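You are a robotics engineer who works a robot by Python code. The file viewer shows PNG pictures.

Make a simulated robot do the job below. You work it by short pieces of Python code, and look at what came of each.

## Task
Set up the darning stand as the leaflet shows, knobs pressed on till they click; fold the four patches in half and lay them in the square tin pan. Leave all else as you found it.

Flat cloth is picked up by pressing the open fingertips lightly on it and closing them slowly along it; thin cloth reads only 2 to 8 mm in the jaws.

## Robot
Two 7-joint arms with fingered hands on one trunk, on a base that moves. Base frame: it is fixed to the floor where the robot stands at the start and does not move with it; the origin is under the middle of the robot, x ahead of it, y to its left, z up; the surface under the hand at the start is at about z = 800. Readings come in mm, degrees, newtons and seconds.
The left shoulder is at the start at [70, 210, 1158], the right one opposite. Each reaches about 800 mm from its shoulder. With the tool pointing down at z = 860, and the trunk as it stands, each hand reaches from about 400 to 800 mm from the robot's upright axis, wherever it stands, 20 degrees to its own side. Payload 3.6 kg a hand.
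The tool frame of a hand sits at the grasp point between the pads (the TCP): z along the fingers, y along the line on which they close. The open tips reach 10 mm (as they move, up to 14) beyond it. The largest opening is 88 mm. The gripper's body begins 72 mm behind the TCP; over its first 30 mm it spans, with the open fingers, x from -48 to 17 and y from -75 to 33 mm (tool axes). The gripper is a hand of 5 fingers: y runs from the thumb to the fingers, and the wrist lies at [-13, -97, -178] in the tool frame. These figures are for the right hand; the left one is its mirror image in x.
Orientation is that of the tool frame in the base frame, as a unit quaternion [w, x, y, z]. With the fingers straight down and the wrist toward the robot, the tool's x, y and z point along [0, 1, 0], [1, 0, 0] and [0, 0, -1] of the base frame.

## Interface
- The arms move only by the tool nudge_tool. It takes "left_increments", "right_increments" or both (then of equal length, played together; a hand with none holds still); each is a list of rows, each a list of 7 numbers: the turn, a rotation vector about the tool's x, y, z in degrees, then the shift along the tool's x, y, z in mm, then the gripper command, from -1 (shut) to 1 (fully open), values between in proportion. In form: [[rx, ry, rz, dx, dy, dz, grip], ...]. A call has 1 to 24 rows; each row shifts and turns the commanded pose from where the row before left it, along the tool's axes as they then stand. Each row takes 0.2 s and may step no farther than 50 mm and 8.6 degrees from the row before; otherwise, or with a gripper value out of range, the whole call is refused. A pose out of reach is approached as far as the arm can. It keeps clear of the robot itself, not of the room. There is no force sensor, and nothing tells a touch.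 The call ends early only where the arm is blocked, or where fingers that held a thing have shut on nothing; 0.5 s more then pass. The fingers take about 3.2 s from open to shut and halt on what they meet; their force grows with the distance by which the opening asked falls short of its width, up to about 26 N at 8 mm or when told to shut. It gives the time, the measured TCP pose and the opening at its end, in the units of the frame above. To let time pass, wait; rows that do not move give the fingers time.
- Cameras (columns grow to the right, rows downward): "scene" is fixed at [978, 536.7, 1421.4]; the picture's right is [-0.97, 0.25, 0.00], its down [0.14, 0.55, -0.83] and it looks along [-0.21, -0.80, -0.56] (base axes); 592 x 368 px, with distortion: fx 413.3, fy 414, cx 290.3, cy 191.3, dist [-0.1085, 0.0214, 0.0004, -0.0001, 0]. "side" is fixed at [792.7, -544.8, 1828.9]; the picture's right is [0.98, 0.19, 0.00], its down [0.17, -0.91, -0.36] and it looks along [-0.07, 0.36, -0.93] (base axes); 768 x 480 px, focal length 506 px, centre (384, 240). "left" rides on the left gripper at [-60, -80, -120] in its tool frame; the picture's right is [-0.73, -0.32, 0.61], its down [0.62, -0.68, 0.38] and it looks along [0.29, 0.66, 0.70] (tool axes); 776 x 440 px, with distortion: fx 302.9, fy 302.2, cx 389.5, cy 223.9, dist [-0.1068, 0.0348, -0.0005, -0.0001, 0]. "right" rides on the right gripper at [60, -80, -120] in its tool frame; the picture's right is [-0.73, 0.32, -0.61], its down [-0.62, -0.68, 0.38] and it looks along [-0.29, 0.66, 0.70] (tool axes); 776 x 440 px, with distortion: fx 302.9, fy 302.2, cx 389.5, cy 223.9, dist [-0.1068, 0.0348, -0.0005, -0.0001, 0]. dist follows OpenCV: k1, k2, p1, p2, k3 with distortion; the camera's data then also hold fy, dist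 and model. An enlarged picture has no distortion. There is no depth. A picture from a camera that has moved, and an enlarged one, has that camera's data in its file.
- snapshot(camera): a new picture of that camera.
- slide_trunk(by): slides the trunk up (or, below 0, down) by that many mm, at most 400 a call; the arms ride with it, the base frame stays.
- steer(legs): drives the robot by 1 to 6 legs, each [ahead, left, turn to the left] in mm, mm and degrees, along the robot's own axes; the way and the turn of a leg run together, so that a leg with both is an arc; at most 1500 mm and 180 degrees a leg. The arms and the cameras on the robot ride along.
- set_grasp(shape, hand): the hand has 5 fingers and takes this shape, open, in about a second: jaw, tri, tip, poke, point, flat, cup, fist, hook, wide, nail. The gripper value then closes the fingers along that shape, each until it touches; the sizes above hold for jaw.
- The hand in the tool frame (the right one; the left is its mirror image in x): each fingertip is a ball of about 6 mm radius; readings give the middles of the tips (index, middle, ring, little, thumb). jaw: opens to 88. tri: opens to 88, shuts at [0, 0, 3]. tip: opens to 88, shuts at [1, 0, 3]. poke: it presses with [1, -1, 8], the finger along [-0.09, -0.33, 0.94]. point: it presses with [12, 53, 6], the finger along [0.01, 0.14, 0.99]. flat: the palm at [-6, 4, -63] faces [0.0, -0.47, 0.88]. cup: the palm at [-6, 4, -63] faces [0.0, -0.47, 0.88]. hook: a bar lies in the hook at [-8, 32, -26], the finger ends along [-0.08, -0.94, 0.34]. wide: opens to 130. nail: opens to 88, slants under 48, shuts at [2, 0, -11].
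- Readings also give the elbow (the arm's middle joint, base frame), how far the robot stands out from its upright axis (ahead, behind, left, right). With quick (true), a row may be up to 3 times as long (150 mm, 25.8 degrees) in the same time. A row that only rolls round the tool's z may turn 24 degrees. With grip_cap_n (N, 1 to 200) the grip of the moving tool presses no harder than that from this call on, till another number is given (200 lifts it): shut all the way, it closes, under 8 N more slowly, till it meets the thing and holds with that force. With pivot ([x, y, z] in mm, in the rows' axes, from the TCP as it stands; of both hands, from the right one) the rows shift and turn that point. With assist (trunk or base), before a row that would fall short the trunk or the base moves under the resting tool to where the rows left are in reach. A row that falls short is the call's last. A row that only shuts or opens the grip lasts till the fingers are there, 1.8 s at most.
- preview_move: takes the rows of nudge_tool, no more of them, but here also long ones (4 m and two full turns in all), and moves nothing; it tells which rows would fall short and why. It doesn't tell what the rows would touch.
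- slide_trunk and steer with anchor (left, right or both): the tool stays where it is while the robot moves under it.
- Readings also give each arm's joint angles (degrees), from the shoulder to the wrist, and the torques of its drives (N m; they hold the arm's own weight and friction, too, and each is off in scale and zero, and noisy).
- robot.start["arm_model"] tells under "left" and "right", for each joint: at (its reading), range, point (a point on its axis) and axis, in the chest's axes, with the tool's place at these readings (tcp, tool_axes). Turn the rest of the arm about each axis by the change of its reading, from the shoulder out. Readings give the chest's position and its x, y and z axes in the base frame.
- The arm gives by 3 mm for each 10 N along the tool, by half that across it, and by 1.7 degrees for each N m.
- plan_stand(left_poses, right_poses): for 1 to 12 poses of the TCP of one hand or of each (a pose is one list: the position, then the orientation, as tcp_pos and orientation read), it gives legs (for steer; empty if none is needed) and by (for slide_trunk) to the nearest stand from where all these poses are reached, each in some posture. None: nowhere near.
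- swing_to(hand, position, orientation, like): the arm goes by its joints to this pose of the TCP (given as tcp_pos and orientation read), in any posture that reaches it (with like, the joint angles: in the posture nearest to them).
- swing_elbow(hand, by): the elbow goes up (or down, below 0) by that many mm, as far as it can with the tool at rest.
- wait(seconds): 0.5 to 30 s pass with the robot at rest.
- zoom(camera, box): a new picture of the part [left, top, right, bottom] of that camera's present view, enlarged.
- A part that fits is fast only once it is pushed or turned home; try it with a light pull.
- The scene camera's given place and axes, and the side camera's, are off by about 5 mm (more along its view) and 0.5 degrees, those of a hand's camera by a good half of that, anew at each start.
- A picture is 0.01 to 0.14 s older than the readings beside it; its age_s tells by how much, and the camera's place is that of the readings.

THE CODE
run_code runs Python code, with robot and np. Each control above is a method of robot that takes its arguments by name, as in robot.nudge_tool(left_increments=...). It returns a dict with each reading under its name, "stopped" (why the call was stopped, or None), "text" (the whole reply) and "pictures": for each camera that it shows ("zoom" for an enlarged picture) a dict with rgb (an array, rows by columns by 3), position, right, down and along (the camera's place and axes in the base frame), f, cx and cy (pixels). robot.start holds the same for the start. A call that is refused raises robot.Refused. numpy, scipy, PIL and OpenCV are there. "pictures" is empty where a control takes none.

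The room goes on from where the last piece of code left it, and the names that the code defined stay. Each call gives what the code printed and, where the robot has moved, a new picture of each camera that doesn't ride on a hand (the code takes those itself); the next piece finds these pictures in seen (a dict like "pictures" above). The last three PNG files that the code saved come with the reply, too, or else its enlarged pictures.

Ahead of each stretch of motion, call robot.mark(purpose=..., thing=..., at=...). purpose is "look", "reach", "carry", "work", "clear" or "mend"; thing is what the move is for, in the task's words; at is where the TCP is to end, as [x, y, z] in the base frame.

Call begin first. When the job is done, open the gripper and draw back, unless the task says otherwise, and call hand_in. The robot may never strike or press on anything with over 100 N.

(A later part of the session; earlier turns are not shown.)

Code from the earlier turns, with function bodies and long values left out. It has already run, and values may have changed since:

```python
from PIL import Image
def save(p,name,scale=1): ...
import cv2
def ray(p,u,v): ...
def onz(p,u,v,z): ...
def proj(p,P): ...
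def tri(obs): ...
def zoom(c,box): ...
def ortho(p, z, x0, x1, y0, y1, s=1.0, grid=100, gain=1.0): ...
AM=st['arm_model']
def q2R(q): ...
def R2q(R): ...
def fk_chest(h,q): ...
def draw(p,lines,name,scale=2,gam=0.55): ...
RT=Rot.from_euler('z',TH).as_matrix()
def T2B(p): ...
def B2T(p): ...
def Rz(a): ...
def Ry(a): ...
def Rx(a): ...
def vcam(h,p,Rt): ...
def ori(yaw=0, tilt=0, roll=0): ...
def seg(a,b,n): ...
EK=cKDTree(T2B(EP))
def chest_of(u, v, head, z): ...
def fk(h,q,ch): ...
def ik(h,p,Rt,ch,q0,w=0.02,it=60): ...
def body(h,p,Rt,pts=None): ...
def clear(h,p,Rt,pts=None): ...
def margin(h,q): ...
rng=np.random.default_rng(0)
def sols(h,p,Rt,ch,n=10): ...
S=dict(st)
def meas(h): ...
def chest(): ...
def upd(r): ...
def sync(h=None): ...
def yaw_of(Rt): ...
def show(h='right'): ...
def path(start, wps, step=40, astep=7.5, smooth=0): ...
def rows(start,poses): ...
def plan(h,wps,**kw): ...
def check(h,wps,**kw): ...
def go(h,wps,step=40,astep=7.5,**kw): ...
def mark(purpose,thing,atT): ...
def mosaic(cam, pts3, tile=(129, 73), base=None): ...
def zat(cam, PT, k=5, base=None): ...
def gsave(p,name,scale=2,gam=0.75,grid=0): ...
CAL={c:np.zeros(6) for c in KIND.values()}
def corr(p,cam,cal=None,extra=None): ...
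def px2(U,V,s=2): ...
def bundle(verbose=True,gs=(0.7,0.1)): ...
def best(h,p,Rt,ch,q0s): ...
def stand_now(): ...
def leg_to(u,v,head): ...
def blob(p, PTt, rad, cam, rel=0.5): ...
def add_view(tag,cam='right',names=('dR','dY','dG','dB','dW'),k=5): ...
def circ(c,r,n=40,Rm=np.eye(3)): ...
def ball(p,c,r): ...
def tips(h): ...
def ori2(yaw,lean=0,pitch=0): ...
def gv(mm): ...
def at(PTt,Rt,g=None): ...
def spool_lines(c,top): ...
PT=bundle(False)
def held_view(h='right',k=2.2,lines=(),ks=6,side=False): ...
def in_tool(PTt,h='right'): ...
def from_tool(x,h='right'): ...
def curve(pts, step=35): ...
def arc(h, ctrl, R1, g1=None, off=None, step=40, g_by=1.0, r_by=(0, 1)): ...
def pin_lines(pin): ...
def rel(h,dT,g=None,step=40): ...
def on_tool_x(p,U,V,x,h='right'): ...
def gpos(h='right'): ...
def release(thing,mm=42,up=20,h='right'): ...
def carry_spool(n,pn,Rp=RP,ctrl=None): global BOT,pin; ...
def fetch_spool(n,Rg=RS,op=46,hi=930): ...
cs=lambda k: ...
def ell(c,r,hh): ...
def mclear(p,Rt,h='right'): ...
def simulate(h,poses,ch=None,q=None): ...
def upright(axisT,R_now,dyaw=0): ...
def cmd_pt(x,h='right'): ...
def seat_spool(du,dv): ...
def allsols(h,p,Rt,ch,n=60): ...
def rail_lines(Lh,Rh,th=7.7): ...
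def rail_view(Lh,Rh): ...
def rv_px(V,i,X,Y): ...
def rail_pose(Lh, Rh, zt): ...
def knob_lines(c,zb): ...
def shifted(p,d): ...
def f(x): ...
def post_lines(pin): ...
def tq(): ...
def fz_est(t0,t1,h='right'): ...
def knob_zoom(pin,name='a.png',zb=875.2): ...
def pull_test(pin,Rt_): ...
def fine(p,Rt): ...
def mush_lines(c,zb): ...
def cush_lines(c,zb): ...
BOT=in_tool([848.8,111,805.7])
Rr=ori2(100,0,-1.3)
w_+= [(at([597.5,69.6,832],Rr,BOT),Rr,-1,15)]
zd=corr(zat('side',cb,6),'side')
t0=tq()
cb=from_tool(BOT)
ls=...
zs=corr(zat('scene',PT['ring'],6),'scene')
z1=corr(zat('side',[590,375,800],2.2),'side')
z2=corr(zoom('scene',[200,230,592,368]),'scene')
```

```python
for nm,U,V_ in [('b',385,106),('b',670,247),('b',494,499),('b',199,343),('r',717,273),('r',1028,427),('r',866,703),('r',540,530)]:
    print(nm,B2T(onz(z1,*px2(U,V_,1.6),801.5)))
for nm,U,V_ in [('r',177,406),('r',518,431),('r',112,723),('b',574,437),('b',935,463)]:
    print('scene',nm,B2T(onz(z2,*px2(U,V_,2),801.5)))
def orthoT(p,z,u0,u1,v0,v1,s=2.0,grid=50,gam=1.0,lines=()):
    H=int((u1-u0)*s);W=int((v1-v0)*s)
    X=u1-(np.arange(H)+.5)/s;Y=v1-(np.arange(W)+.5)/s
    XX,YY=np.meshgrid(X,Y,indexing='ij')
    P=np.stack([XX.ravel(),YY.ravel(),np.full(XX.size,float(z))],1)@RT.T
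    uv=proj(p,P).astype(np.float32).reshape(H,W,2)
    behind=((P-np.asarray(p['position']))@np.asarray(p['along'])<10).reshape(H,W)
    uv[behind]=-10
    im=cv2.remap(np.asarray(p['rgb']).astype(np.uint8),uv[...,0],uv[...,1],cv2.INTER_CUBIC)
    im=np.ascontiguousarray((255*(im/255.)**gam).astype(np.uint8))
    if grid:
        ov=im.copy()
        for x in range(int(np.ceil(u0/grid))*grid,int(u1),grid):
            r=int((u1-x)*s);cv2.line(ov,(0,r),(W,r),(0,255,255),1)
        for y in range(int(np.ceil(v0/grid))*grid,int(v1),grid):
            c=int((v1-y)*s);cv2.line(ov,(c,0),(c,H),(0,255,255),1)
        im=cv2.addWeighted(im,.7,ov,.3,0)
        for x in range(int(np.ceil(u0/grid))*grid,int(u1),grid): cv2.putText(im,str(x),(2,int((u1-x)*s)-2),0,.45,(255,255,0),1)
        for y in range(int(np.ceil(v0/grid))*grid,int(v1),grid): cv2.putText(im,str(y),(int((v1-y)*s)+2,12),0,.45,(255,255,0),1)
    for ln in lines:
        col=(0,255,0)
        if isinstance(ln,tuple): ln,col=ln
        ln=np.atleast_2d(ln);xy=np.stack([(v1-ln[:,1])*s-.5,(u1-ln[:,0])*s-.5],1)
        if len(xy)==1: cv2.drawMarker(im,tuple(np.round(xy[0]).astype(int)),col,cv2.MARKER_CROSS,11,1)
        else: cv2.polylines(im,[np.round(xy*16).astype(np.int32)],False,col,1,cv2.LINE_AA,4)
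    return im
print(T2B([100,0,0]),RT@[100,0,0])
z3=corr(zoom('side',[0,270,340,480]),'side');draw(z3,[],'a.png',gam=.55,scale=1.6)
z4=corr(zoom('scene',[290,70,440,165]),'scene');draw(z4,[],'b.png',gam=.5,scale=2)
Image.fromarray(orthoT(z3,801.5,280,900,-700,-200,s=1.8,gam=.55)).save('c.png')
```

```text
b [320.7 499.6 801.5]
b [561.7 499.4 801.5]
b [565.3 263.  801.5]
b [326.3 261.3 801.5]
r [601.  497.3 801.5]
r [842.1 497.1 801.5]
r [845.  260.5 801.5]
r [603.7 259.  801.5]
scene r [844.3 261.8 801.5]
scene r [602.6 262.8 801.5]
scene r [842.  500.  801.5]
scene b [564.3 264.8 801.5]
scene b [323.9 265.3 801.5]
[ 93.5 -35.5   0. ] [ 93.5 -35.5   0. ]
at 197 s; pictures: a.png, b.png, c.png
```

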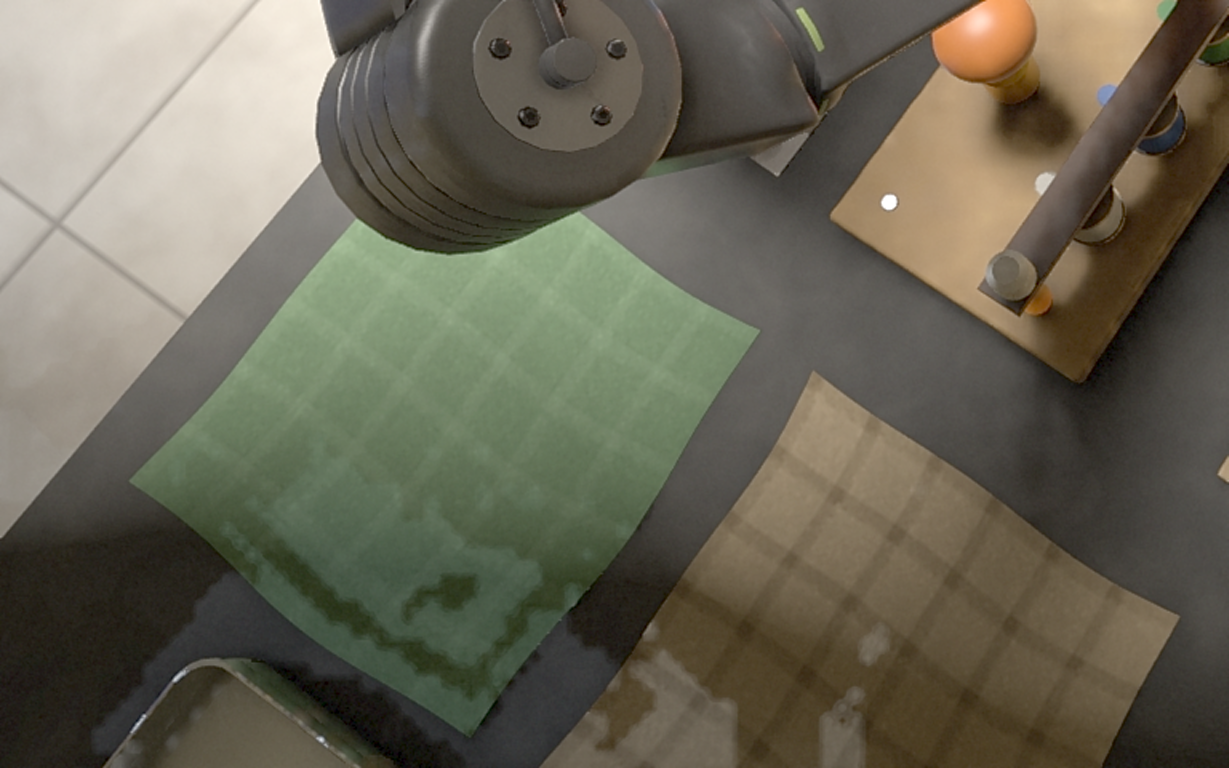

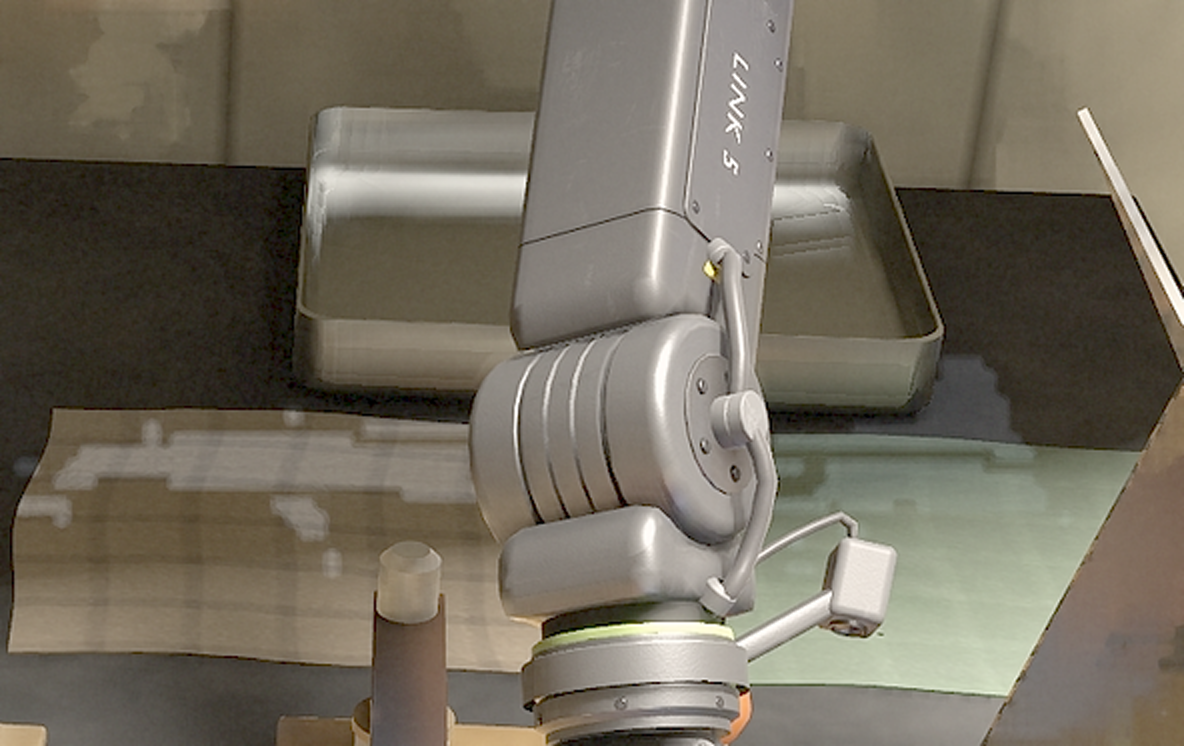

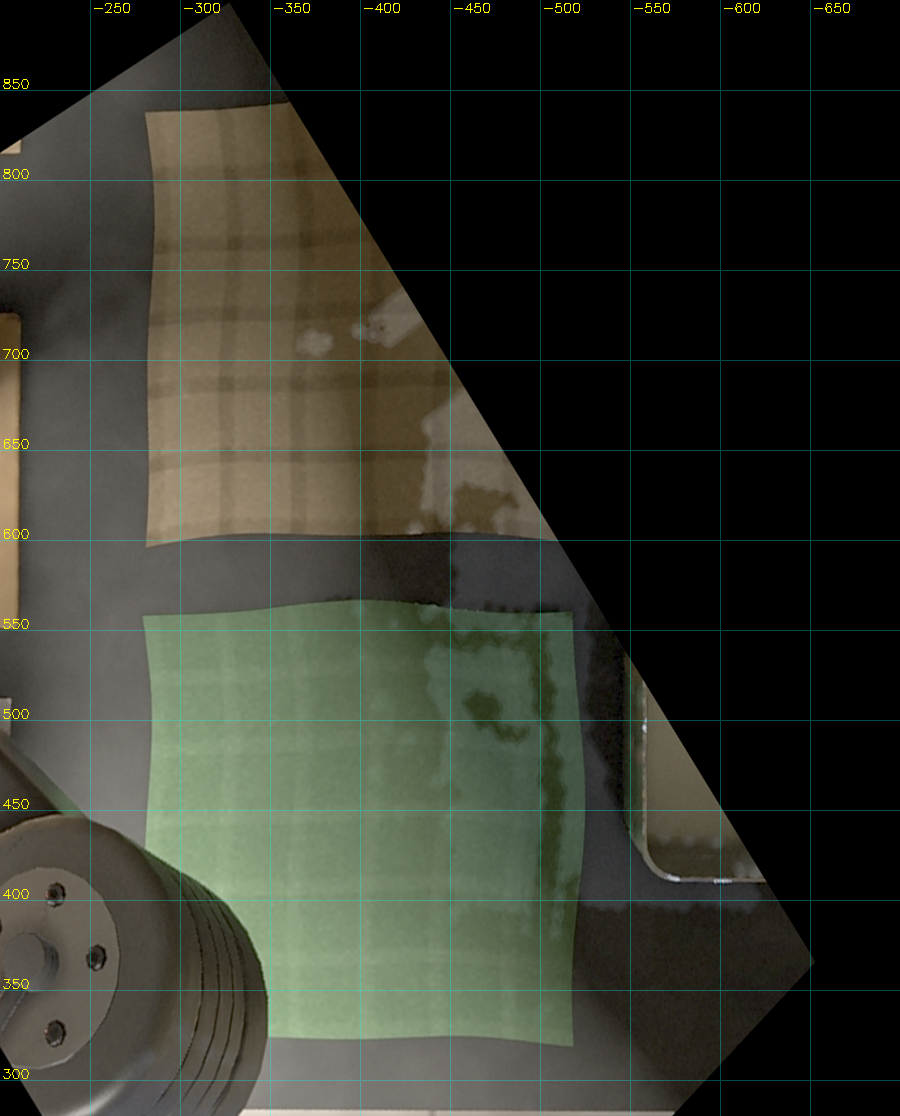

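```python
for zz in (835,840,845,850):
    print(zz)
    print(' side rim',[B2T(onz(z3,*px2(U,V_,1.6),zz)).round().tolist() for U,V_ in [(140,722),(210,659),(320,738)]])
    print(' scene rim',[B2T(onz(z4,*px2(U,V_,2),zz)).round().tolist() for U,V_ in [(400,321),(850,340),(300,260),(912,260),(400,108),(800,121)]])
print('bottom',[B2T(onz(z4,*px2(U,V_,2),800)).round().tolist() for U,V_ in [(400,391),(850,412)]])
print('wall',[B2T(onz(z4,*px2(U,V_,2),800)).round().tolist() for U,V_ in [(100,161),(1050,194)]])
print('brown',[B2T(onz(z4,*px2(U,V_,2),801.5)).round().tolist() for U,V_ in [(52,408),(8,651)]])
print(S.keys())
for k_ in S:
    if k_ not in('text','pictures'): print(k_,S[k_])
```

```text
835
 side rim [[428.0, -588.0, 835.0], [437.0, -549.0, 835.0], [509.0, -547.0, 835.0]]
 scene rim [[680.0, -553.0, 835.0], [473.0, -549.0, 835.0], [728.0, -625.0, 835.0], [431.0, -651.0, 835.0], [679.0, -850.0, 835.0], [464.0, -848.0, 835.0]]
840
 side rim [[431.0, -586.0, 840.0], [439.0, -548.0, 840.0], [511.0, -546.0, 840.0]]
 scene rim [[680.0, -541.0, 840.0], [475.0, -537.0, 840.0], [728.0, -612.0, 840.0], [433.0, -638.0, 840.0], [679.0, -836.0, 840.0], [466.0, -833.0, 840.0]]
845
 side rim [[433.0, -585.0, 845.0], [442.0, -546.0, 845.0], [514.0, -544.0, 845.0]]
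 scene rim [[680.0, -529.0, 845.0], [477.0, -525.0, 845.0], [728.0, -600.0, 845.0], [436.0, -625.0, 845.0], [679.0, -821.0, 845.0], [468.0, -818.0, 845.0]]
850
 side rim [[436.0, -583.0, 850.0], [444.0, -544.0, 850.0], [516.0, -542.0, 850.0]]
 scene rim [[681.0, -517.0, 850.0], [479.0, -513.0, 850.0], [728.0, -587.0, 850.0], [438.0, -612.0, 850.0], [680.0, -807.0, 850.0], [470.0, -804.0, 850.0]]
bottom [[677.0, -552.0, 800.0], [468.0, -547.0, 800.0]]
wall [[843.0, -850.0, 800.0], [326.0, -843.0, 800.0]]
brown [[840.0, -515.0, 802.0], [837.0, -277.0, 802.0]]
dict_keys(['stopped', 'text', 't', 'left_tcp_pos', 'left_orientation', 'left_finger_gap', 'left_shape', 'left_fingertips', 'left_joint angles', 'left_joint torques', 'left_elbow', 'right_tcp_pos', 'right_orientation', 'right_finger_gap', 'right_shape', 'right_fingertips', 'right_joint angles', 'right_joint torques', 'right_elbow', 'trunk travel left (down, up)', 'robot x, y, heading', 'stands out', 'chest position', 'chest axes', 'pictures', 'arm_model', "right joints allow a turn about the tool's z of"])
stopped None
t 196.7
left_tcp_pos [685.6, 265.2, 1211.9]
left_orientation [-0.002, 0.571, 0.821, -0.001]
left_finger_gap 87.8
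left_shape jaw
left_fingertips [[-5.0, 49.0, 2.7], [9.0, 50.1, 2.1], [23.1, 50.5, 0.2], [34.8, 48.4, -15.8], [0.0, -50.6, 0.9]]
left_joint angles [125.1, 26.8, -113.2, 98.4, 84.5, -66.6, 73.1]
left_joint torques [10.83, 1.35, 8.62, -2.91, -0.33, 0.22, -0.31]
left_elbow [357.0, 421.0, 1423.0]
right_tcp_pos [585.5, -147.9, 843.0]
right_orientation [0.001, 0.094, 0.996, 0.01]
right_finger_gap 65.9
right_shape tri
right_fingertips [[7.4, 38.1, 2.2], [-6.8, 38.3, 3.0], [-20.6, -6.0, -46.9], [-30.8, -6.7, -52.8], [-1.1, -38.8, 3.0]]
right_joint angles [22.0, 82.5, -69.5, 115.4, -88.6, 18.4, 134.7]
right_joint torques [4.04, 7.95, 4.59, 2.04, 0.16, -0.24, 0.04]
right_elbow [453.0, -434.0, 1209.0]
trunk travel left (down, up) [-803.0, 137.0]
robot x, y, heading [178.7, 9.0, 20.1]
stands out [630.0, 270.0, 400.0, 580.0]
chest position [181.0, 8.5, 1267.5]
chest axes [[0.9383, 0.3457, -0.0023], [-0.3457, 0.9383, 0.0011], [0.0025, -0.0002, 1.0]]
arm_model {'left': {'at': [124.9, 26.98, -112.87, 98.53, 84.21, -66.81, 73.14], 'range': [[-66.0, 170.0], [-23.0, 147.0], [-147.0, 147.0], [2.0, 144.0], [-164.0, 164.0], [-81.0, 81.0], [-172.0, 172.0]], 'point': [[67.4, 143.5, 0.2], [67.4, 211.4, 0.1], [134.6, 253.2, 47.1], [307.7, 326.9, 154.6], [373.2, 254.5, 154.8], [462.5, 80.3, 124.6], [495.7, 80.3, 80.7]], 'axis': [[0.0, -1.0, 0.001], [-0.5739, 0.0008, 0.8189], [-0.7298, -0.4543, -0.511], [0.3844, 0.3454, -0.8561], [-0.4509, 0.8795, 0.1524], [-0.7626, -0.2909, -0.5777], [-0.6039, 0.0001, 0.7971]], 'slides': [False, False, False, False, False, False, False], 'tcp': [559.8, 67.7, -53.0], 'tool_axes': [[-0.0006, 1.0, -0.0006], [1.0, 0.0006, 0.0026], [0.0026, -0.0005, -1.0]]}, 'right': {'at': [7.65, 132.12, -32.68, 129.15, 84.38, -16.23, 41.88], 'range': [[-66.0, 170.0], [-23.0, 147.0], [-147.0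, 147.0], [2.0, 144.0], [-164.0, 164.0], [-81.0, 81.0], [-172.0, 172.0]], 'point': [[67.4, -141.2, 0.4], [67.4, -209.1, 0.5], [59.1, -277.3, 61.7], [65.4, -447.0, 196.3], [149.2, -453.0, 146.6], [297.0, -416.0, 20.1], [330.2, -416.0, -23.7]], 'axis': [[0.0, -1.0, 0.001], [-0.9908, -0.0001, -0.1354], [-0.0908, -0.7411, 0.6652], [0.4504, 0.5652, 0.6912], [0.7462, 0.1869, -0.639], [0.532, -0.7444, 0.4036], [0.6045, 0.0002, -0.7966]], 'slides': [False, False, False, False, False, False, False], 'tcp': [394.5, -403.4, -157.4], 'tool_axes': [[-0.0003, 1.0, 0.0], [1.0, 0.0003, 0.0034], [0.0034, 0.0, -1.0]]}}
right joints allow a turn about the tool's z of [0.0, -210.0]
at 197 s; pictures: none, as the robot has not moved
```

```python
pl=corr(robot.snapshot(camera='left')['pictures']['left'],'left') if 'left' in CAL else robot.snapshot(camera='left')['pictures']['left']
draw(pl,[],'a.png',scale=2,gam=.7)
print(CAL.keys(),B2T(pl['position']))
z5=corr(zoom('side',[300,0,768,150]),'side');draw(z5,[],'b.png',scale=1.6,gam=.6)
```

```text
dict_keys(['side', 'scene', 'right', 'left']) [ 529.7  397.6 1330.4]
at 197 s; pictures: a.png, b.png
```

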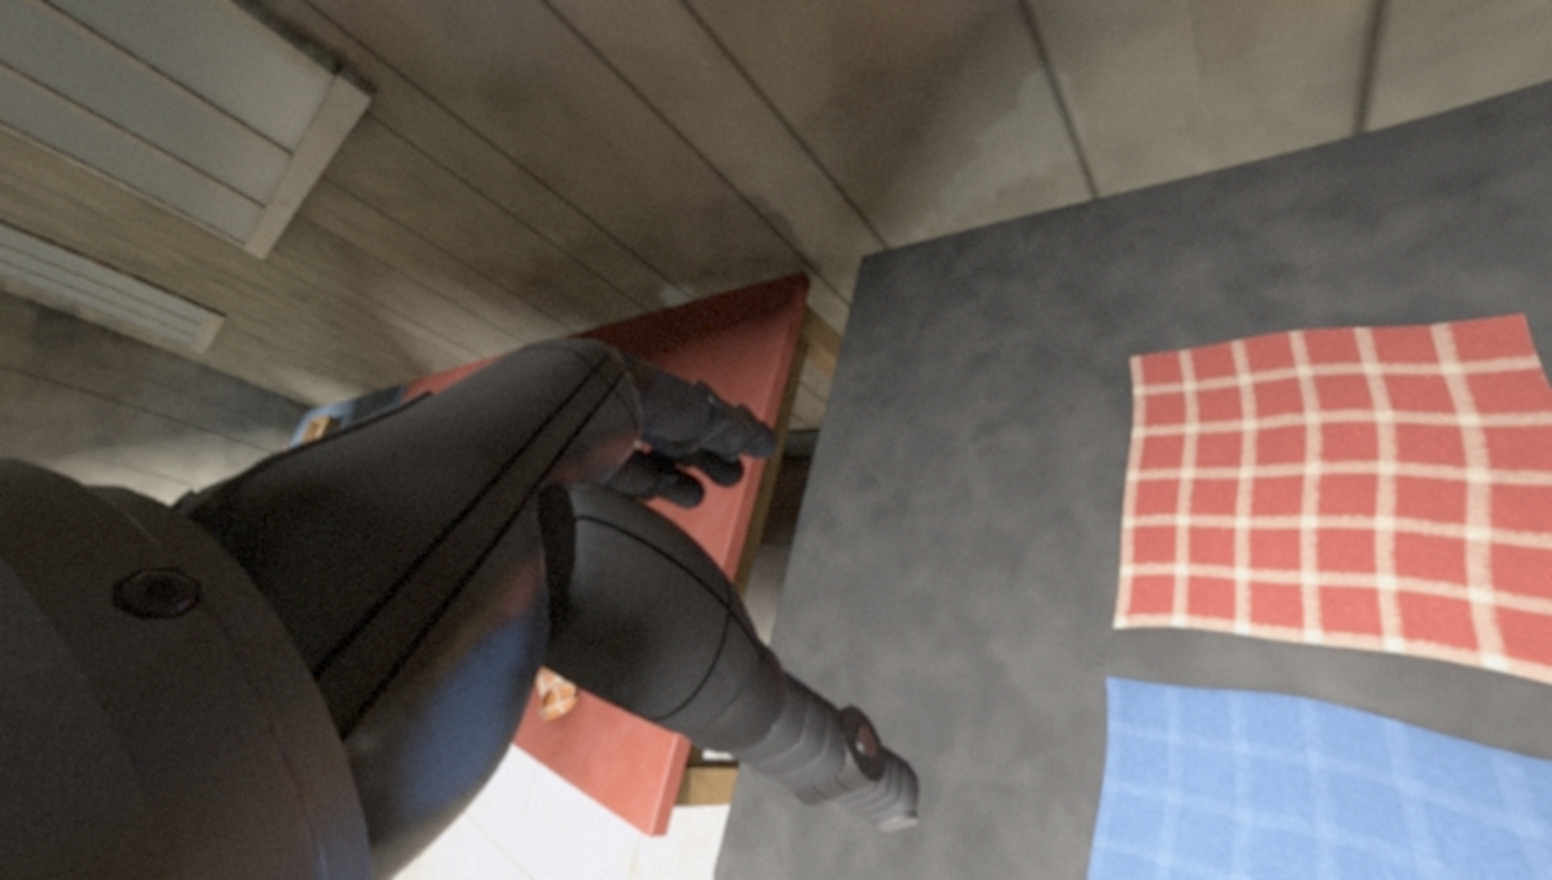

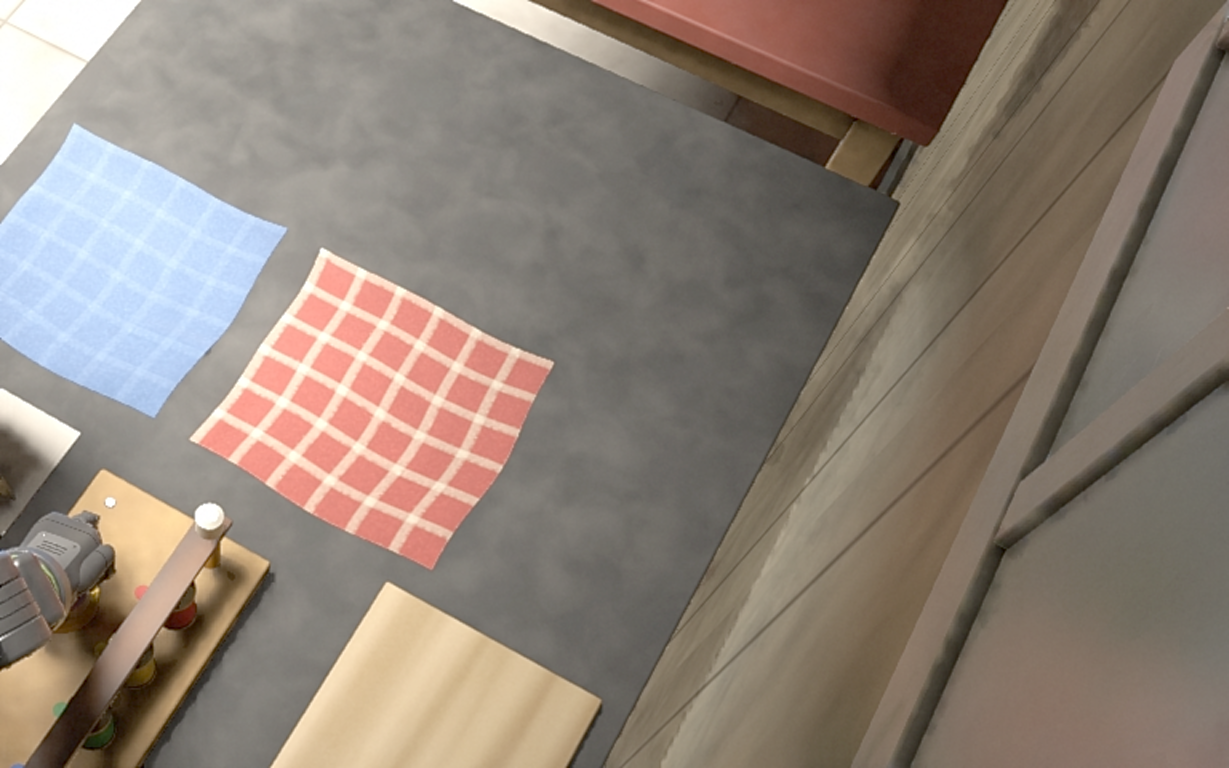

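```python
def obst(h,p,Rt,pts):
    # clearances: easel, side wall, stand box, table (arm links only)
    P,r=body(h,p,Rt,pts);T=P@RT
    e=(EK.query(P)[0]-r).min()
    wl=np.where(T[:,0]>60,T[:,1]+846,np.hypot(np.maximum(T[:,1]+846,0),60-T[:,0]))-r
    d=np.maximum(np.maximum(np.array([555,-205,700])-T,T-np.array([722,200,920])),0)
    return e,wl.min(),(np.linalg.norm(d,axis=1)-r).min()
def armsep(bl,br):
    (P,r),(Q,s_)=bl,br;D=np.linalg.norm(P[:,None]-Q[None],axis=2)-r[:,None]-s_[None];return D.min()
def pair(mid,yaw,d=100,pitch=-1.3,roll=0):
    # poses of both hands; mid in table frame; the left hand lies toward the tool's +x
    Rt=ori2(yaw,0,pitch);m=T2B(mid);x=Rt[:,0]
    return {'left':(m+d*x,Rt),'right':(m-d*x,Rt)}
def sols(h,p,Rt,ch,n=40):
    rg=np.array(AM[h]['range']);out=[]
    for k in range(n):
        q0=rng.uniform(rg[:,0]*.9,rg[:,1]*.9);q,e=ik(h,p,Rt,ch,q0,it=40)
        if e<2e-3:
            pts=fk(h,q,ch)[2];out.append((round(margin(h,q)),[round(x) for x in obst(h,p,Rt,pts)],q.round().astype(int).tolist(),B2T(pts[3]).round().astype(int).tolist()))
    out.sort(key=lambda a:-a[0]);return out
print(ori2(0,0,10).T@RT)
for name,mid,yaw,st in [('pan',[579,-695,815],-90,(150,-330,-45,1230)),('pan60',[579,-695,815],-90,(190,-300,-60,1230)),('red0',[722,379,812],0,(170,379,0,1230)),('blue0',[443,381,812],0,(-110,381,0,1230)),('brown',[718,-399,812],-90,(200,-100,-45,1230))]:
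    ch=chest_of(*st);ps=pair(mid,yaw)
    for h in ps:
        print(name,h)
        for s_ in sols(h,*ps[h],ch)[:5]: print('   ',s_)
```

```text
[[-0.   1.   0. ]
 [ 1.   0.  -0.2]
 [-0.2  0.  -1. ]]
pan left
    (48, [71, 76, 169], [64, 25, -89, 55, 91, -32, -23], [606, -338, 1104])
    (42, [56, 76, 144], [56, 24, -72, 55, 78, -39, -24], [594, -332, 1077])
    (40, [88, 76, 199], [72, 24, -107, 55, 107, -24, -25], [612, -350, 1132])
    (38, [90, 76, 202], [73, 24, -109, 55, 109, -23, -26], [613, -352, 1135])
    (38, [50, 76, 133], [53, 23, -64, 55, 72, -43, -25], [585, -332, 1064])
pan right
    (1, [333, 65, 355], [83, 0, -129, 83, 59, -80, 144], [280, -723, 1176])
pan60 left
    (52, [92, 76, 170], [59, 46, -87, 77, 68, -29, 7], [681, -328, 1112])
    (52, [92, 76, 170], [59, 46, -87, 77, 68, -29, 7], [681, -328, 1112])
    (43, [104, 76, 205], [70, 45, -104, 77, 72, -21, 14], [688, -344, 1143])
    (32, [51, 76, 92], [34, 36, -41, 77, 54, -49, -10], [631, -310, 1027])
    (31, [49, 76, 88], [32, 35, -38, 77, 53, -50, -12], [626, -311, 1022])
pan60 right
    (9, [333, 76, 355], [86, -14, -136, 77, 63, -70, 138], [268, -669, 1192])
    (8, [333, 76, 355], [88, -15, -138, 77, 65, -68, 139], [273, -665, 1198])
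    (7, [333, 76, 355], [83, -11, -131, 77, 58, -74, 136], [257, -678, 1177])
    (5, [333, 76, 355], [81, -9, -128, 77, 55, -76, 135], [251, -681, 1168])
    (5, [333, 76, 355], [81, -9, -128, 77, -124, 76, -45], [251, -681, 1169])
red0 left
    (20, [262, 1237, 191], [55, 31, -87, 90, 22, -61, 76], [466, 725, 1074])
    (17, [262, 1237, 191], [47, 30, -75, 90, 18, -64, 68], [447, 720, 1045])
    (14, [262, 1237, 191], [34, 25, -55, 90, 11, -67, 54], [412, 696, 999])
    (13, [262, 1237, 191], [31, 23, -51, 90, 9, -68, 50], [404, 688, 990])
    (12, [262, 1237, 191], [19, 7, -27, 90, -3, -69, 28], [360, 617, 949])
red0 right
    (19, [-42, 823, 28], [52, 31, -82, 90, 20, -62, 73], [459, 35, 1064])
    (18, [-41, 825, 28], [50, 31, -79, 90, 19, -63, 71], [453, 37, 1056])
    (17, [-41, 830, 28], [44, 30, -71, 90, 17, -64, 66], [440, 42, 1037])
    (17, [-40, 828, 28], [45, 30, -73, 90, 17, -64, 67], [443, 40, 1041])
    (15, [-47, 837, 27], [39, 28, -64, 90, 14, -66, 60], [428, 49, 1020])
blue0 left
    (26, [182, 1239, 267], [72, 29, -110, 90, 28, -55, 92], [222, 717, 1133])
    (26, [182, 1239, 267], [73, 29, -112, 90, 28, -55, 93], [223, 716, 1136])
    (20, [182, 1239, 267], [56, 31, -88, 90, 22, -61, 77], [188, 726, 1076])
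    (20, [182, 1239, 267], [83, 23, -127, 90, 31, -49, 106], [244, 693, 1178])
    (16, [182, 1239, 267], [42, 29, -68, 90, 16, -65, 63], [156, 716, 1029])
blue0 right
    (24, [18, 828, 67], [66, 31, -102, 90, 26, -57, 87], [209, 40, 1113])
    (16, [18, 837, 67], [41, 29, -67, 90, 15, -65, 62], [153, 49, 1027])
    (14, [18, 858, 67], [32, 24, -52, 90, 10, -67, 51], [127, 70, 994])
    (13, [18, 965, 67], [15, -1, -17, 90, -8, -68, 18], [66, 184, 942])
    (12, [18, 939, 67], [18, 6, -25, 90, -3, -69, 27], [77, 151, 947])
brown left
    (39, [62, 372, 70], [60, 29, -77, 41, 105, -40, -52], [660, -86, 1097])
    (39, [64, 372, 71], [62, 29, -81, 41, 109, -39, -52], [662, -87, 1101])
    (37, [53, 372, 64], [56, 28, -65, 41, 95, -44, -51], [654, -86, 1084])
    (37, [54, 372, 64], [57, 28, -66, 41, 95, -44, -51], [654, -86, 1085])
    (33, [45, 372, 58], [53, 26, -53, 41, 84, -48, -51], [646, -87, 1071])
brown right
    (1, [80, 372, 65], [78, -22, -133, 53, 72, -77, 134], [384, -389, 1155])
    (1, [80, 372, 65], [78, -22, -133, 53, -108, 77, -46], [384, -389, 1156])
    (1, [80, 372, 65], [78, -22, -133, 53, 72, -77, 134], [384, -389, 1155])
    (1, [80, 372, 65], [78, -22, -133, 53, 72, -77, 134], [384, -389, 1155])
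    (1, [80, 372, 65], [78, -22, -133, 53, -108, 77, -46], [384, -389, 1156])
at 197 s; pictures: none, as the robot has not moved
```

```python
def ikbest(h,p,Rt,ch,q0):
    # IK, then slide along the null space to the best margin
    q,e=ik(h,p,Rt,ch,q0)
    if e>3e-3: return None
    bq=q;bm=margin(h,q)
    for sg in (1,-1):
        qq=q.copy();n_prev=None
        for k in range(14):
            pp,Rr_,pts,axs=fk(h,qq,ch);J=np.vstack([np.cross(axs,pp-pts).T/200,axs.T]);n_=np.linalg.svd(J)[2][-1]
            if n_prev is None: n_=n_*sg*np.sign(n_[2])
            elif n_@n_prev<0: n_=-n_
            n_prev=n_;qq,e=ik(h,p,Rt,ch,qq+12*n_,it=8)
            if e>3e-3: break
            m_=margin(h,qq)
            if m_>bm: bm,bq=m_,qq.copy()
            elif m_<bm-3: break
    return bq
import time;t_=time.time();res=[]
ps=pair([579,-695,815],-90)
for hd in (-30,-45,-60,-75):
  for u0 in (160,220):
    for v0 in (-180,-260,-340):
      for zc in (1250,1380):
        ch=chest_of(u0,v0,hd,zc)
        qr=ikbest('right',*ps['right'],ch,[80,0,-125,80,60,-70,135]);ql=ikbest('left',*ps['left'],ch,[60,40,-90,70,70,-30,0])
        if qr is None or ql is None: continue
        res.append((round(margin('right',qr)),round(margin('left',ql)),hd,u0,v0,zc,qr.round().astype(int).tolist(),ql.round().astype(int).tolist()))
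res.sort(key=lambda a:-min(a[0],a[1]))
for x in res[:16]: print(x)
print(time.time()-t_)
```

```text
(17, 33, -60, 220, -180, 1250, [80, 0, -130, 65, 54, -63, 122], [69, 15, -107, 35, 111, -23, -20])
(10, 52, -60, 160, -260, 1250, [76, -13, -129, 58, 57, -69, 124], [64, 35, -95, 54, 95, -24, -17])
(10, 53, -60, 220, -260, 1250, [81, -3, -131, 78, 52, -71, 134], [59, 37, -88, 69, 65, -28, 10])
(9, 54, -60, 220, -340, 1380, [55, -14, -131, 53, 39, -69, 135], [44, 35, -89, 56, 72, -11, -3])
(8, 25, -45, 220, -340, 1380, [63, -2, -139, 69, 46, -71, 153], [52, 7, -104, 27, 132, -16, -59])
(7, 33, -45, 220, -260, 1250, [84, 14, -135, 93, 50, -74, 146], [62, 10, -87, 44, 82, -31, -15])
(7, 57, -75, 220, -260, 1250, [67, -16, -116, 60, 39, -74, 113], [53, 60, -86, 84, 53, -24, 29])
(6, 49, -45, 160, -340, 1250, [84, -5, -136, 83, 62, -75, 150], [61, 26, -88, 57, 87, -30, -21])
(6, 54, -60, 220, -340, 1250, [84, -13, -136, 85, 58, -75, 147], [55, 51, -89, 87, 52, -27, 23])
(6, 56, -75, 220, -180, 1250, [56, -17, -88, 39, 19, -67, 89], [58, 45, -86, 63, 71, -25, 10])
(5, 51, -45, 220, -340, 1250, [89, -1, -142, 98, 59, -74, 161], [60, 28, -91, 72, 66, -30, 5])
(4, 57, -60, 160, -340, 1250, [76, -17, -128, 67, 56, -77, 134], [57, 51, -88, 76, 76, -24, -3])
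(1, 26, -30, 220, -340, 1250, [87, 17, -142, 109, 54, -80, 170], [62, 3, -92, 48, 84, -32, -20])
(1, 46, -75, 220, -340, 1250, [71, -21, -124, 71, 46, -80, 128], [7, 63, -34, 98, 48, -34, 15])
1.935720682144165
at 197 s; pictures: none, as the robot has not moved
```

```python
def score(h,q,ch):
    p,Rt,pts,_=fk(h,q,ch);o=obst(h,p,Rt,pts);m_=margin(h,q)
    return min(m_,min(o[0],o[1],o[2]+15)/3.,22),m_,o
def ikscore(h,p,Rt,ch,q0):
    q,e=ik(h,p,Rt,ch,q0)
    if e>3e-3: return None
    b_=(score(h,q,ch),q)
    for sg in (1,-1):
        qq=q.copy();n_prev=None
        for k in range(12):
            pp,Rr_,pts,axs=fk(h,qq,ch);J=np.vstack([np.cross(axs,pp-pts).T/200,axs.T]);n_=np.linalg.svd(J)[2][-1]
            if n_prev is None: n_=n_*sg*np.sign(n_[2])
            elif n_@n_prev<0: n_=-n_
            n_prev=n_;qq,e=ik(h,p,Rt,ch,qq+12*n_,it=8)
            if e>3e-3: break
            s_=score(h,qq,ch)
            if s_[0]>b_[0][0]: b_=(s_,qq.copy())
            elif s_[0]<b_[0][0]-3: break
    return b_
def search(mid,yaw,hds,u0s,v0s,zs,pitch=-1.3,top=6):
    ps=pair(mid,yaw,pitch=pitch);res=[]
    for hd in hds:
      for u0 in u0s:
        for v0 in v0s:
          for zc in zs:
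            ch=chest_of(u0,v0,hd,zc);o={}
            if max(np.linalg.norm(ps[h][0]+ps[h][1]@[0,-97,-178]-fk(h,np.zeros(7),ch)[2][1]) for h in ps)>620: continue
            for h in ps:
                o[h]=ikscore(h,*ps[h],ch,[70,20,-110,80,45,-50,90])
                if o[h] is None: break
            else:
                res.append((round(min(o[h][0][0] for h in o),1),(u0,v0,hd,zc),[(h[0],round(o[h][0][1]),[round(x) for x in o[h][0][2]],o[h][1].round().astype(int).tolist()) for h in o]))
    res.sort(key=lambda a:-a[0])
    for x in res[:top]: print('  ',x)
    return res
t_=time.time()
print('pan tilt -20');_=search([579,-695,815],-90,(-45,-60),(160,210),(-220,-280,-340),(1270,1370),pitch=-20)
print('brown -90');_=search([718,-399,812],-90,(-30,-45,-60),(170,220),(-200,-100,0,100),(1270,1370),top=3)
print('brown 0');_=search([718,-399,812],0,(-30,-15,0),(120,170,220),(-400,-300,-200),(1270,1370),top=4)
print('green -90');_=search([440,-399,812],-90,(-45,-60,-75),(50,120,190),(-100,0,100),(1270,1370),top=4)
print('green 0');_=search([440,-399,812],0,(-30,-15,0),(-150,-80,0),(-400,-300,-200),(1270,1370),top=4)
print(time.time()-t_)
```

```text
pan tilt -20
   (np.float64(7.4), (210, -280, -60, 1370), [('l', 34, [124, 82, 194], [33, 22, -53, 36, -37, 17, 76]), ('r', 7, [279, 82, 301], [35, -16, -91, 30, -17, -73, 121])])
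   (np.float64(6.8), (160, -220, -60, 1270), [('l', 37, [80, 82, 175], [59, 28, -99, 39, 8, 13, 73]), ('r', 7, [265, 82, 301], [35, -16, -56, 42, -38, -74, 96])])
   (np.float64(4.4), (210, -220, -60, 1270), [('l', 53, [95, 82, 160], [56, 31, -93, 55, -4, 1, 80]), ('r', 4, [284, 82, 301], [74, -13, -143, 63, 44, -76, 141])])
brown -90
   (np.float64(3.0), (220, -100, -45, 1270), [('l', 22, [116, 372, 89], [71, 24, -125, 39, -15, 26, 106]), ('r', 3, [82, 372, 65], [72, -20, -132, 53, 65, -76, 136])])
   (np.float64(2.4), (220, -200, -30, 1270), [('l', 27, [102, 372, 88], [70, 17, -120, 39, -24, 31, 103]), ('r', 2, [108, 344, 65], [81, -21, -143, 68, 83, -75, 158])])
brown 0
   (np.float64(19.3), (170, -400, -15, 1270), [('l', 22, [67, 459, 43], [74, 44, -125, 97, 18, -53, 114]), ('r', 28, [276, 93, 206], [68, 5, -114, 67, 31, -44, 85])])
   (np.float64(19.3), (170, -300, -15, 1270), [('l', 22, [75, 459, 43], [74, 28, -122, 90, 26, -59, 115]), ('r', 33, [276, 128, 206], [70, 18, -114, 71, 32, -37, 80])])
   (np.float64(19.3), (170, -300, -15, 1370), [('l', 31, [60, 459, 43], [56, 21, -114, 66, 16, -50, 112]), ('r', 29, [276, 198, 206], [56, 6, -116, 41, 29, -21, 79])])
   (np.float64(19.3), (170, -200, -15, 1270), [('l', 20, [76, 459, 43], [76, 8, -127, 74, 38, -58, 117]), ('r', 31, [276, 185, 206], [71, 28, -116, 68, 38, -26, 69])])
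green -90
   (np.float64(16.7), (190, 100, -75, 1270), [('l', 50, [58, 372, 57], [58, 42, -94, 78, 36, -31, 53]), ('r', 17, [77, 372, 163], [74, 1, -126, 74, 39, -64, 121])])
   (np.float64(15.6), (190, 0, -75, 1370), [('l', 22, [62, 372, 65], [60, 40, -125, 79, -12, -25, 115]), ('r', 16, [77, 372, 163], [9, -7, -47, 67, -36, -64, 75])])
   (np.float64(13.8), (190, 100, -75, 1370), [('l', 33, [41, 372, 65], [57, 27, -114, 52, 21, -12, 80]), ('r', 21, [77, 372, 163], [42, -2, -88, 46, 5, -58, 97])])
   (np.float64(13.5), (120, 100, -75, 1270), [('l', 43, [40, 372, 60], [64, 45, -104, 70, 53, -19, 39]), ('r', 14, [77, 372, 163], [63, -9, -110, 55, 33, -67, 105])])
green 0
   (np.float64(12.3), (-80, -400, -30, 1270), [('l', 18, [37, 459, 79], [7, 64, -49, 112, 5, -63, 93]), ('r', 15, [202, 117, 279], [52, -8, -92, 57, 23, -47, 58])])
   (np.float64(12.3), (-80, -300, -30, 1270), [('l', 14, [37, 459, 79], [78, 44, -133, 107, 19, -66, 132]), ('r', 24, [202, 151, 279], [69, 1, -116, 61, 39, -33, 70])])
   (np.float64(12.3), (-80, -200, -30, 1270), [('l', 13, [37, 459, 79], [77, 28, -128, 95, 31, -68, 130]), ('r', 28, [202, 211, 279], [71, 9, -119, 57, 51, -23, 55])])
   (np.float64(12.3), (0, -400, -30, 1370), [('l', 22, [37, 459, 79], [-5, 51, -51, 102, -16, -59, 102]), ('r', 20, [202, 123, 279], [35, -3, -89, 57, 2, -42, 63])])
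9.738624095916748
at 197 s; pictures: none, as the robot has not moved
```

```python
print('red 0');_=search([722,379,812],0,(-30,-15,0,15),(120,170,220),(300,400,500),(1270,1370),top=5)
print('red 90');_=search([722,379,812],90,(30,45,60),(170,220),(-100,0,100),(1270,1370),top=3)
print('blue 0');_=search([443,381,812],0,(-30,-15,0,15),(-150,-80,0),(300,400,500),(1270,1370),top=5)
print('blue -90');_=search([443,381,812],-90,(-45,-60,-75),(0,80),(650,750,850),(1270,1370),top=3)
```

```text
red 0
   (np.float64(14.3), (220, 300, -15, 1270), [('l', 28, [262, 1237, 191], [67, 61, -119, 108, 7, -53, 111]), ('r', 16, [47, 853, 28], [75, -7, -130, 73, 35, -49, 106])])
   (np.float64(14.3), (220, 400, -15, 1270), [('l', 19, [262, 1237, 191], [73, 42, -125, 105, 15, -62, 119]), ('r', 17, [44, 872, 28], [78, 8, -130, 82, 27, -45, 106])])
   (np.float64(14.3), (170, 300, 0, 1270), [('l', 31, [262, 1237, 191], [70, 36, -116, 86, 22, -43, 94]), ('r', 18, [54, 858, 28], [77, 8, -129, 76, 34, -49, 110])])
   (np.float64(14.3), (170, 400, 0, 1270), [('l', 29, [262, 1237, 191], [69, 22, -114, 81, 25, -52, 97]), ('r', 16, [50, 878, 28], [79, 23, -131, 84, 26, -44, 110])])
   (np.float64(14.3), (170, 400, 0, 1370), [('l', 33, [262, 1237, 191], [56, 13, -114, 56, 18, -39, 100]), ('r', 16, [48, 924, 28], [64, 14, -131, 60, 19, -34, 114])])
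red 90
   (np.float64(1.2), (220, 100, 45, 1270), [('l', 1, [65, 1074, 53], [68, -21, -127, 50, 60, -80, 135]), ('r', 24, [119, 788, 77], [72, 28, -123, 43, -17, 25, 105])])
blue 0
   (np.float64(6.0), (-80, 400, -30, 1270), [('l', 19, [182, 1239, 267], [72, 61, -127, 111, 10, -62, 125]), ('r', 14, [18, 904, 67], [66, -9, -116, 57, 37, -39, 74])])
   (np.float64(6.0), (-80, 500, -30, 1270), [('l', 15, [182, 1239, 267], [78, 41, -132, 104, 22, -66, 132]), ('r', 10, [18, 1064, 67], [27, -13, -26, 60, 2, -51, -2])])
   (np.float64(6.0), (0, 300, -30, 1270), [('l', 21, [182, 1237, 267], [-34, 71, -22, 123, -8, -57, 102]), ('r', 10, [18, 828, 67], [63, -13, -118, 73, 25, -56, 91])])
   (np.float64(6.0), (0, 300, -30, 1370), [('l', 23, [182, 1237, 267], [44, 63, -123, 101, -16, -58, 143]), ('r', 7, [18, 879, 67], [28, -16, -81, 45, -8, -42, 61])])
   (np.float64(6.0), (0, 400, -30, 1270), [('l', 10, [182, 1239, 267], [-20, 44, -23, 123, -9, -71, 76]), ('r', 25, [18, 848, 67], [67, 2, -118, 83, 23, -51, 89])])
blue -90
   (np.float64(13.5), (80, 850, -60, 1270), [('l', 13, [183, 1152, 106], [77, 20, -134, 51, -46, 8, 157]), ('r', 15, [93, 1152, 235], [77, -3, -131, 68, 51, -66, 128])])
   (np.float64(11.2), (80, 750, -60, 1370), [('l', 27, [183, 1152, 106], [59, 30, -120, 54, 24, 0, 68]), ('r', 11, [93, 1152, 235], [55, -12, -127, 52, 37, -70, 132])])
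   (np.float64(9.8), (80, 750, -45, 1370), [('l', 12, [183, 1152, 106], [48, 1, -73, 14, -74, 25, 116]), ('r', 10, [93, 1152, 235], [63, 1, -136, 70, 44, -71, 150])])
at 197 s; pictures: none, as the robot has not moved
```

```python
print('far +20');_=search([579,-770,822],-90,(-40,-50,-60),(160,210),(-280,-340,-400),(1270,1330),pitch=20)
print('near +20');_=search([579,-675,822],-90,(-40,-50,-60),(160,210),(-220,-280,-340,-400),(1270,1330),pitch=20)
print('hang 0');_=search([579,-570,930],-90,(-40,-50,-60),(160,210),(-220,-280,-340,-400),(1270,1330),pitch=0)
print('hang 15');_=search([579,-570,930],-90,(-40,-50,-60),(160,210),(-220,-280,-340,-400),(1270,1330),pitch=15)
```

```text
far +20
   (np.float64(-0.8), (210, -400, -50, 1330), [('l', 1, [231, -2, 357], [71, 2, -146, 30, 146, -31, -29]), ('r', 1, [478, -2, 502], [44, 15, -82, 76, 31, -80, 107])])
   (np.float64(-0.8), (160, -340, -60, 1270), [('l', 14, [176, -2, 303], [67, 12, -101, 16, 109, -49, -32]), ('r', 1, [461, -2, 502], [49, -8, -66, 49, 24, -80, 83])])
   (np.float64(-0.8), (160, -400, -60, 1270), [('l', 1, [215, -2, 349], [85, 25, -146, 55, 138, -27, -22]), ('r', 1, [478, -2, 502], [56, -5, -89, 60, 42, -80, 102])])
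   (np.float64(-0.8), (160, -400, -60, 1330), [('l', 1, [256, -2, 380], [73, 18, -146, 36, 153, -29, -36]), ('r', 5, [457, -2, 501], [35, -16, -50, 44, 0, -76, 80])])
   (np.float64(-0.8), (210, -340, -60, 1270), [('l', 1, [174, -2, 314], [82, 13, -146, 44, 141, -31, -18]), ('r', 1, [477, -2, 502], [55, 7, -83, 67, 39, -80, 95])])
   (np.float64(-0.8), (210, -400, -60, 1330), [('l', 1, [252, -2, 384], [78, 19, -146, 53, 132, -20, -14]), ('r', 1, [477, -2, 502], [40, 1, -75, 64, 22, -80, 94])])
near +20
   (np.float64(21.7), (210, -220, -60, 1270), [('l', 25, [115, 93, 237], [68, 12, -104, 27, 103, -47, -18]), ('r', 22, [382, 93, 410], [76, 2, -120, 62, 71, -59, 104])])
   (np.float64(20.7), (210, -280, -60, 1270), [('l', 32, [143, 93, 268], [75, 29, -115, 59, 94, -38, 2]), ('r', 21, [383, 93, 410], [80, -1, -126, 73, 71, -59, 118])])
   (np.float64(20.4), (210, -280, -60, 1330), [('l', 35, [183, 93, 292], [65, 22, -112, 42, 101, -35, -10]), ('r', 20, [383, 93, 410], [67, -3, -122, 60, 63, -58, 113])])
   (np.float64(20.3), (210, -280, -50, 1270), [('l', 34, [123, 93, 244], [70, 11, -108, 39, 98, -45, -12]), ('r', 20, [383, 66, 410], [81, 12, -127, 84, 66, -60, 127])])
   (np.float64(19.7), (160, -340, -50, 1330), [('l', 27, [179, 93, 289], [62, 13, -106, 29, 106, -41, -30]), ('r', 20, [383, 72, 410], [70, -3, -127, 64, 67, -59, 127])])
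   (np.float64(17.5), (210, -340, -60, 1330), [('l', 22, [216, 93, 331], [72, 32, -125, 64, 92, -27, 7]), ('r', 17, [383, 73, 410], [66, -4, -121, 68, 58, -64, 123])])
hang 0
   (np.float64(9.3), (210, -220, -50, 1270), [('l', 27, [151, 201, 247], [90, 39, -120, 90, 74, -24, 24]), ('r', 9, [216, 190, 286], [106, -7, -138, 104, 73, -71, 155])])
   (np.float64(8.5), (210, -220, -60, 1270), [('l', 25, [152, 201, 250], [91, 55, -122, 99, 63, -25, 33]), ('r', 9, [216, 201, 286], [102, -14, -133, 96, 72, -72, 146])])
   (np.float64(8.1), (160, -220, -50, 1270), [('l', 29, [145, 201, 244], [88, 39, -118, 80, 94, -24, -1]), ('r', 8, [216, 200, 286], [101, -9, -134, 92, 76, -73, 146])])
   (np.float64(8.0), (210, -280, -50, 1270), [('l', 23, [154, 201, 252], [92, 49, -124, 101, 64, -23, 30]), ('r', 8, [216, 167, 286], [106, -15, -135, 106, 78, -73, 162])])
   (np.float64(7.9), (160, -220, -40, 1330), [('l', 35, [165, 201, 247], [76, 19, -112, 57, 108, -25, -22]), ('r', 8, [216, 183, 286], [94, 0, -139, 94, 68, -73, 155])])
   (np.float64(7.8), (160, -220, -40, 1270), [('l', 34, [134, 201, 234], [84, 23, -113, 67, 104, -28, -13]), ('r', 8, [216, 188, 286], [105, -1, -139, 101, 76, -71, 154])])
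hang 15
   (np.float64(16.2), (160, -220, -50, 1330), [('l', 34, [181, 201, 285], [79, 28, -113, 61, 99, -39, -9]), ('r', 16, [268, 167, 317], [90, -2, -131, 84, 75, -64, 135])])
   (np.float64(16.1), (210, -220, -60, 1330), [('l', 23, [207, 201, 304], [86, 43, -124, 84, 83, -32, 18]), ('r', 16, [268, 172, 317], [91, -7, -131, 87, 73, -63, 134])])
   (np.float64(15.8), (210, -220, -50, 1270), [('l', 32, [150, 201, 273], [89, 31, -115, 80, 90, -43, 10]), ('r', 16, [268, 142, 317], [102, 6, -131, 103, 76, -65, 141])])
   (np.float64(15.1), (160, -220, -40, 1270), [('l', 31, [126, 201, 245], [82, 14, -106, 52, 100, -50, -14]), ('r', 15, [268, 137, 317], [101, 12, -132, 101, 78, -66, 142])])
   (np.float64(15.0), (210, -220, -60, 1270), [('l', 27, [154, 201, 283], [92, 47, -120, 91, 84, -40, 18]), ('r', 15, [268, 180, 317], [103, -8, -132, 94, 83, -60, 134])])
   (np.float64(14.8), (210, -280, -50, 1270), [('l', 26, [155, 201, 285], [93, 41, -121, 94, 84, -40, 16]), ('r', 15, [268, 111, 318], [103, -2, -130, 107, 78, -66, 151])])
at 197 s; pictures: none, as the robot has not moved
```

```python
zr=corr(zat('side',[722,379,800],3.2),'side')
o1=orthoT(zr,801.5,580,865,235,520,s=3,grid=20,gam=.9)
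zr2=corr(zoom('scene',[225,262,400,368]),'scene')
o2=orthoT(zr2,801.5,580,865,235,520,s=3,grid=20,gam=.9)
Image.fromarray(np.hstack([o1,o2])).save('a.png')
def steer_sim(legs,qs,st0=None,zc=None,cloth=None,n=16):
    # clearances while the base drives with the arms at rest
    u,v,hd=st0 or stand_now();zc=zc or S['chest position'][2];out={h:[1e9]*3 for h in qs};cl=1e9;sts=[]
    for lg in legs:
        for i in range(n):
            th=lg[2]/n;dv=Rz(hd+th/2)@np.array([lg[0]/n,lg[1]/n,0]);u+=dv[0];v+=dv[1];hd+=th;ch=chest_of(u,v,hd,zc);ps={};sts.append((u,v,hd))
            for h in qs:
                p,Rt,pts,_=fk(h,qs[h],ch);ps[h]=p;out[h]=np.minimum(out[h],obst(h,p,Rt,pts))
            if cloth: cl=min(cl,cloth_clear(ps['left'],ps['right']))
    return {h:np.round(out[h]).tolist() for h in out},round(cl),'umax',round(max(s_[0] for s_ in sts)),np.round([u,v,hd],1)
def cloth_clear(pl,pr):
    P=np.array([pr+(pl-pr)*t+[0,0,-z_] for t in np.linspace(-.1,1.1,9) for z_ in (0,40,80,120)]);T=P@RT
    d=np.maximum(np.maximum(np.array([555,-205,700])-T,T-np.array([722,200,920])),0)
    return min(EK.query(P)[0].min(),np.linalg.norm(d,axis=1).min())
def rel_pose(pose,stA,stB):
    # the pose that rides from stand A to stand B
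    cA,RA=chest_of(*stA,0);cB,RB=chest_of(*stB,0);M_=RB@RA.T
    return cB+M_@(pose[0]-cA),M_@pose[1]
now=stand_now();print(now)
for stR in [(180,330,-8),(180,380,-8),(190,400,-15),(170,350,0)]:
    ch=chest_of(*stR,1268);ps=pair([723,379,812],0);print(stR)
    for h in ps:
        b_=ikscore(h,*ps[h],ch,[70,20,-110,80,45,-50,90]);print('  ',h,np.round(b_[0][1]),np.round(b_[0][2]),b_[1].round(),B2T(fk(h,b_[1],ch)[2][3]).round())
```

```text
(np.float64(163.85738571029455), np.float64(71.87104526989822), np.float64(40.900000000000006))
(180, 330, -8)
   left 31.0 [ 263. 1237.  191.] [  70.   44. -116.   95.   18.  -50.  102.] [ 520.  693. 1174.]
   right 18.0 [ 42. 866.  28.] [  77.    3. -129.   73.   35.  -45.  105.] [ 511.   78. 1182.]
(180, 380, -8)
   left 27.0 [ 263. 1237.  191.] [  69.   37. -116.   93.   20.  -54.  104.] [ 537.  708. 1165.]
   right 17.0 [ 41. 876.  28.] [  78.   11. -130.   77.   31.  -43.  105.] [ 505.   88. 1188.]
(190, 400, -15)
   left 22.0 [ 263. 1237.  191.] [  74.   41. -125.  100.   18.  -58.  116.] [ 583.  704. 1185.]
   right 17.0 [ 30. 887.  28.] [  78.    5. -130.   74.   33.  -40.  101.] [ 486.   99. 1185.]
(170, 350, 0)
   left 32.0 [ 263. 1237.  191.] [  70.   30. -115.   85.   24.  -48.   96.] [ 496.  690. 1162.]
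   right 17.0 [ 54. 866.  28.] [  79.   16. -130.   81.   30.  -47.  110.] [ 529.   78. 1191.]
at 197 s; pictures: a.png
```

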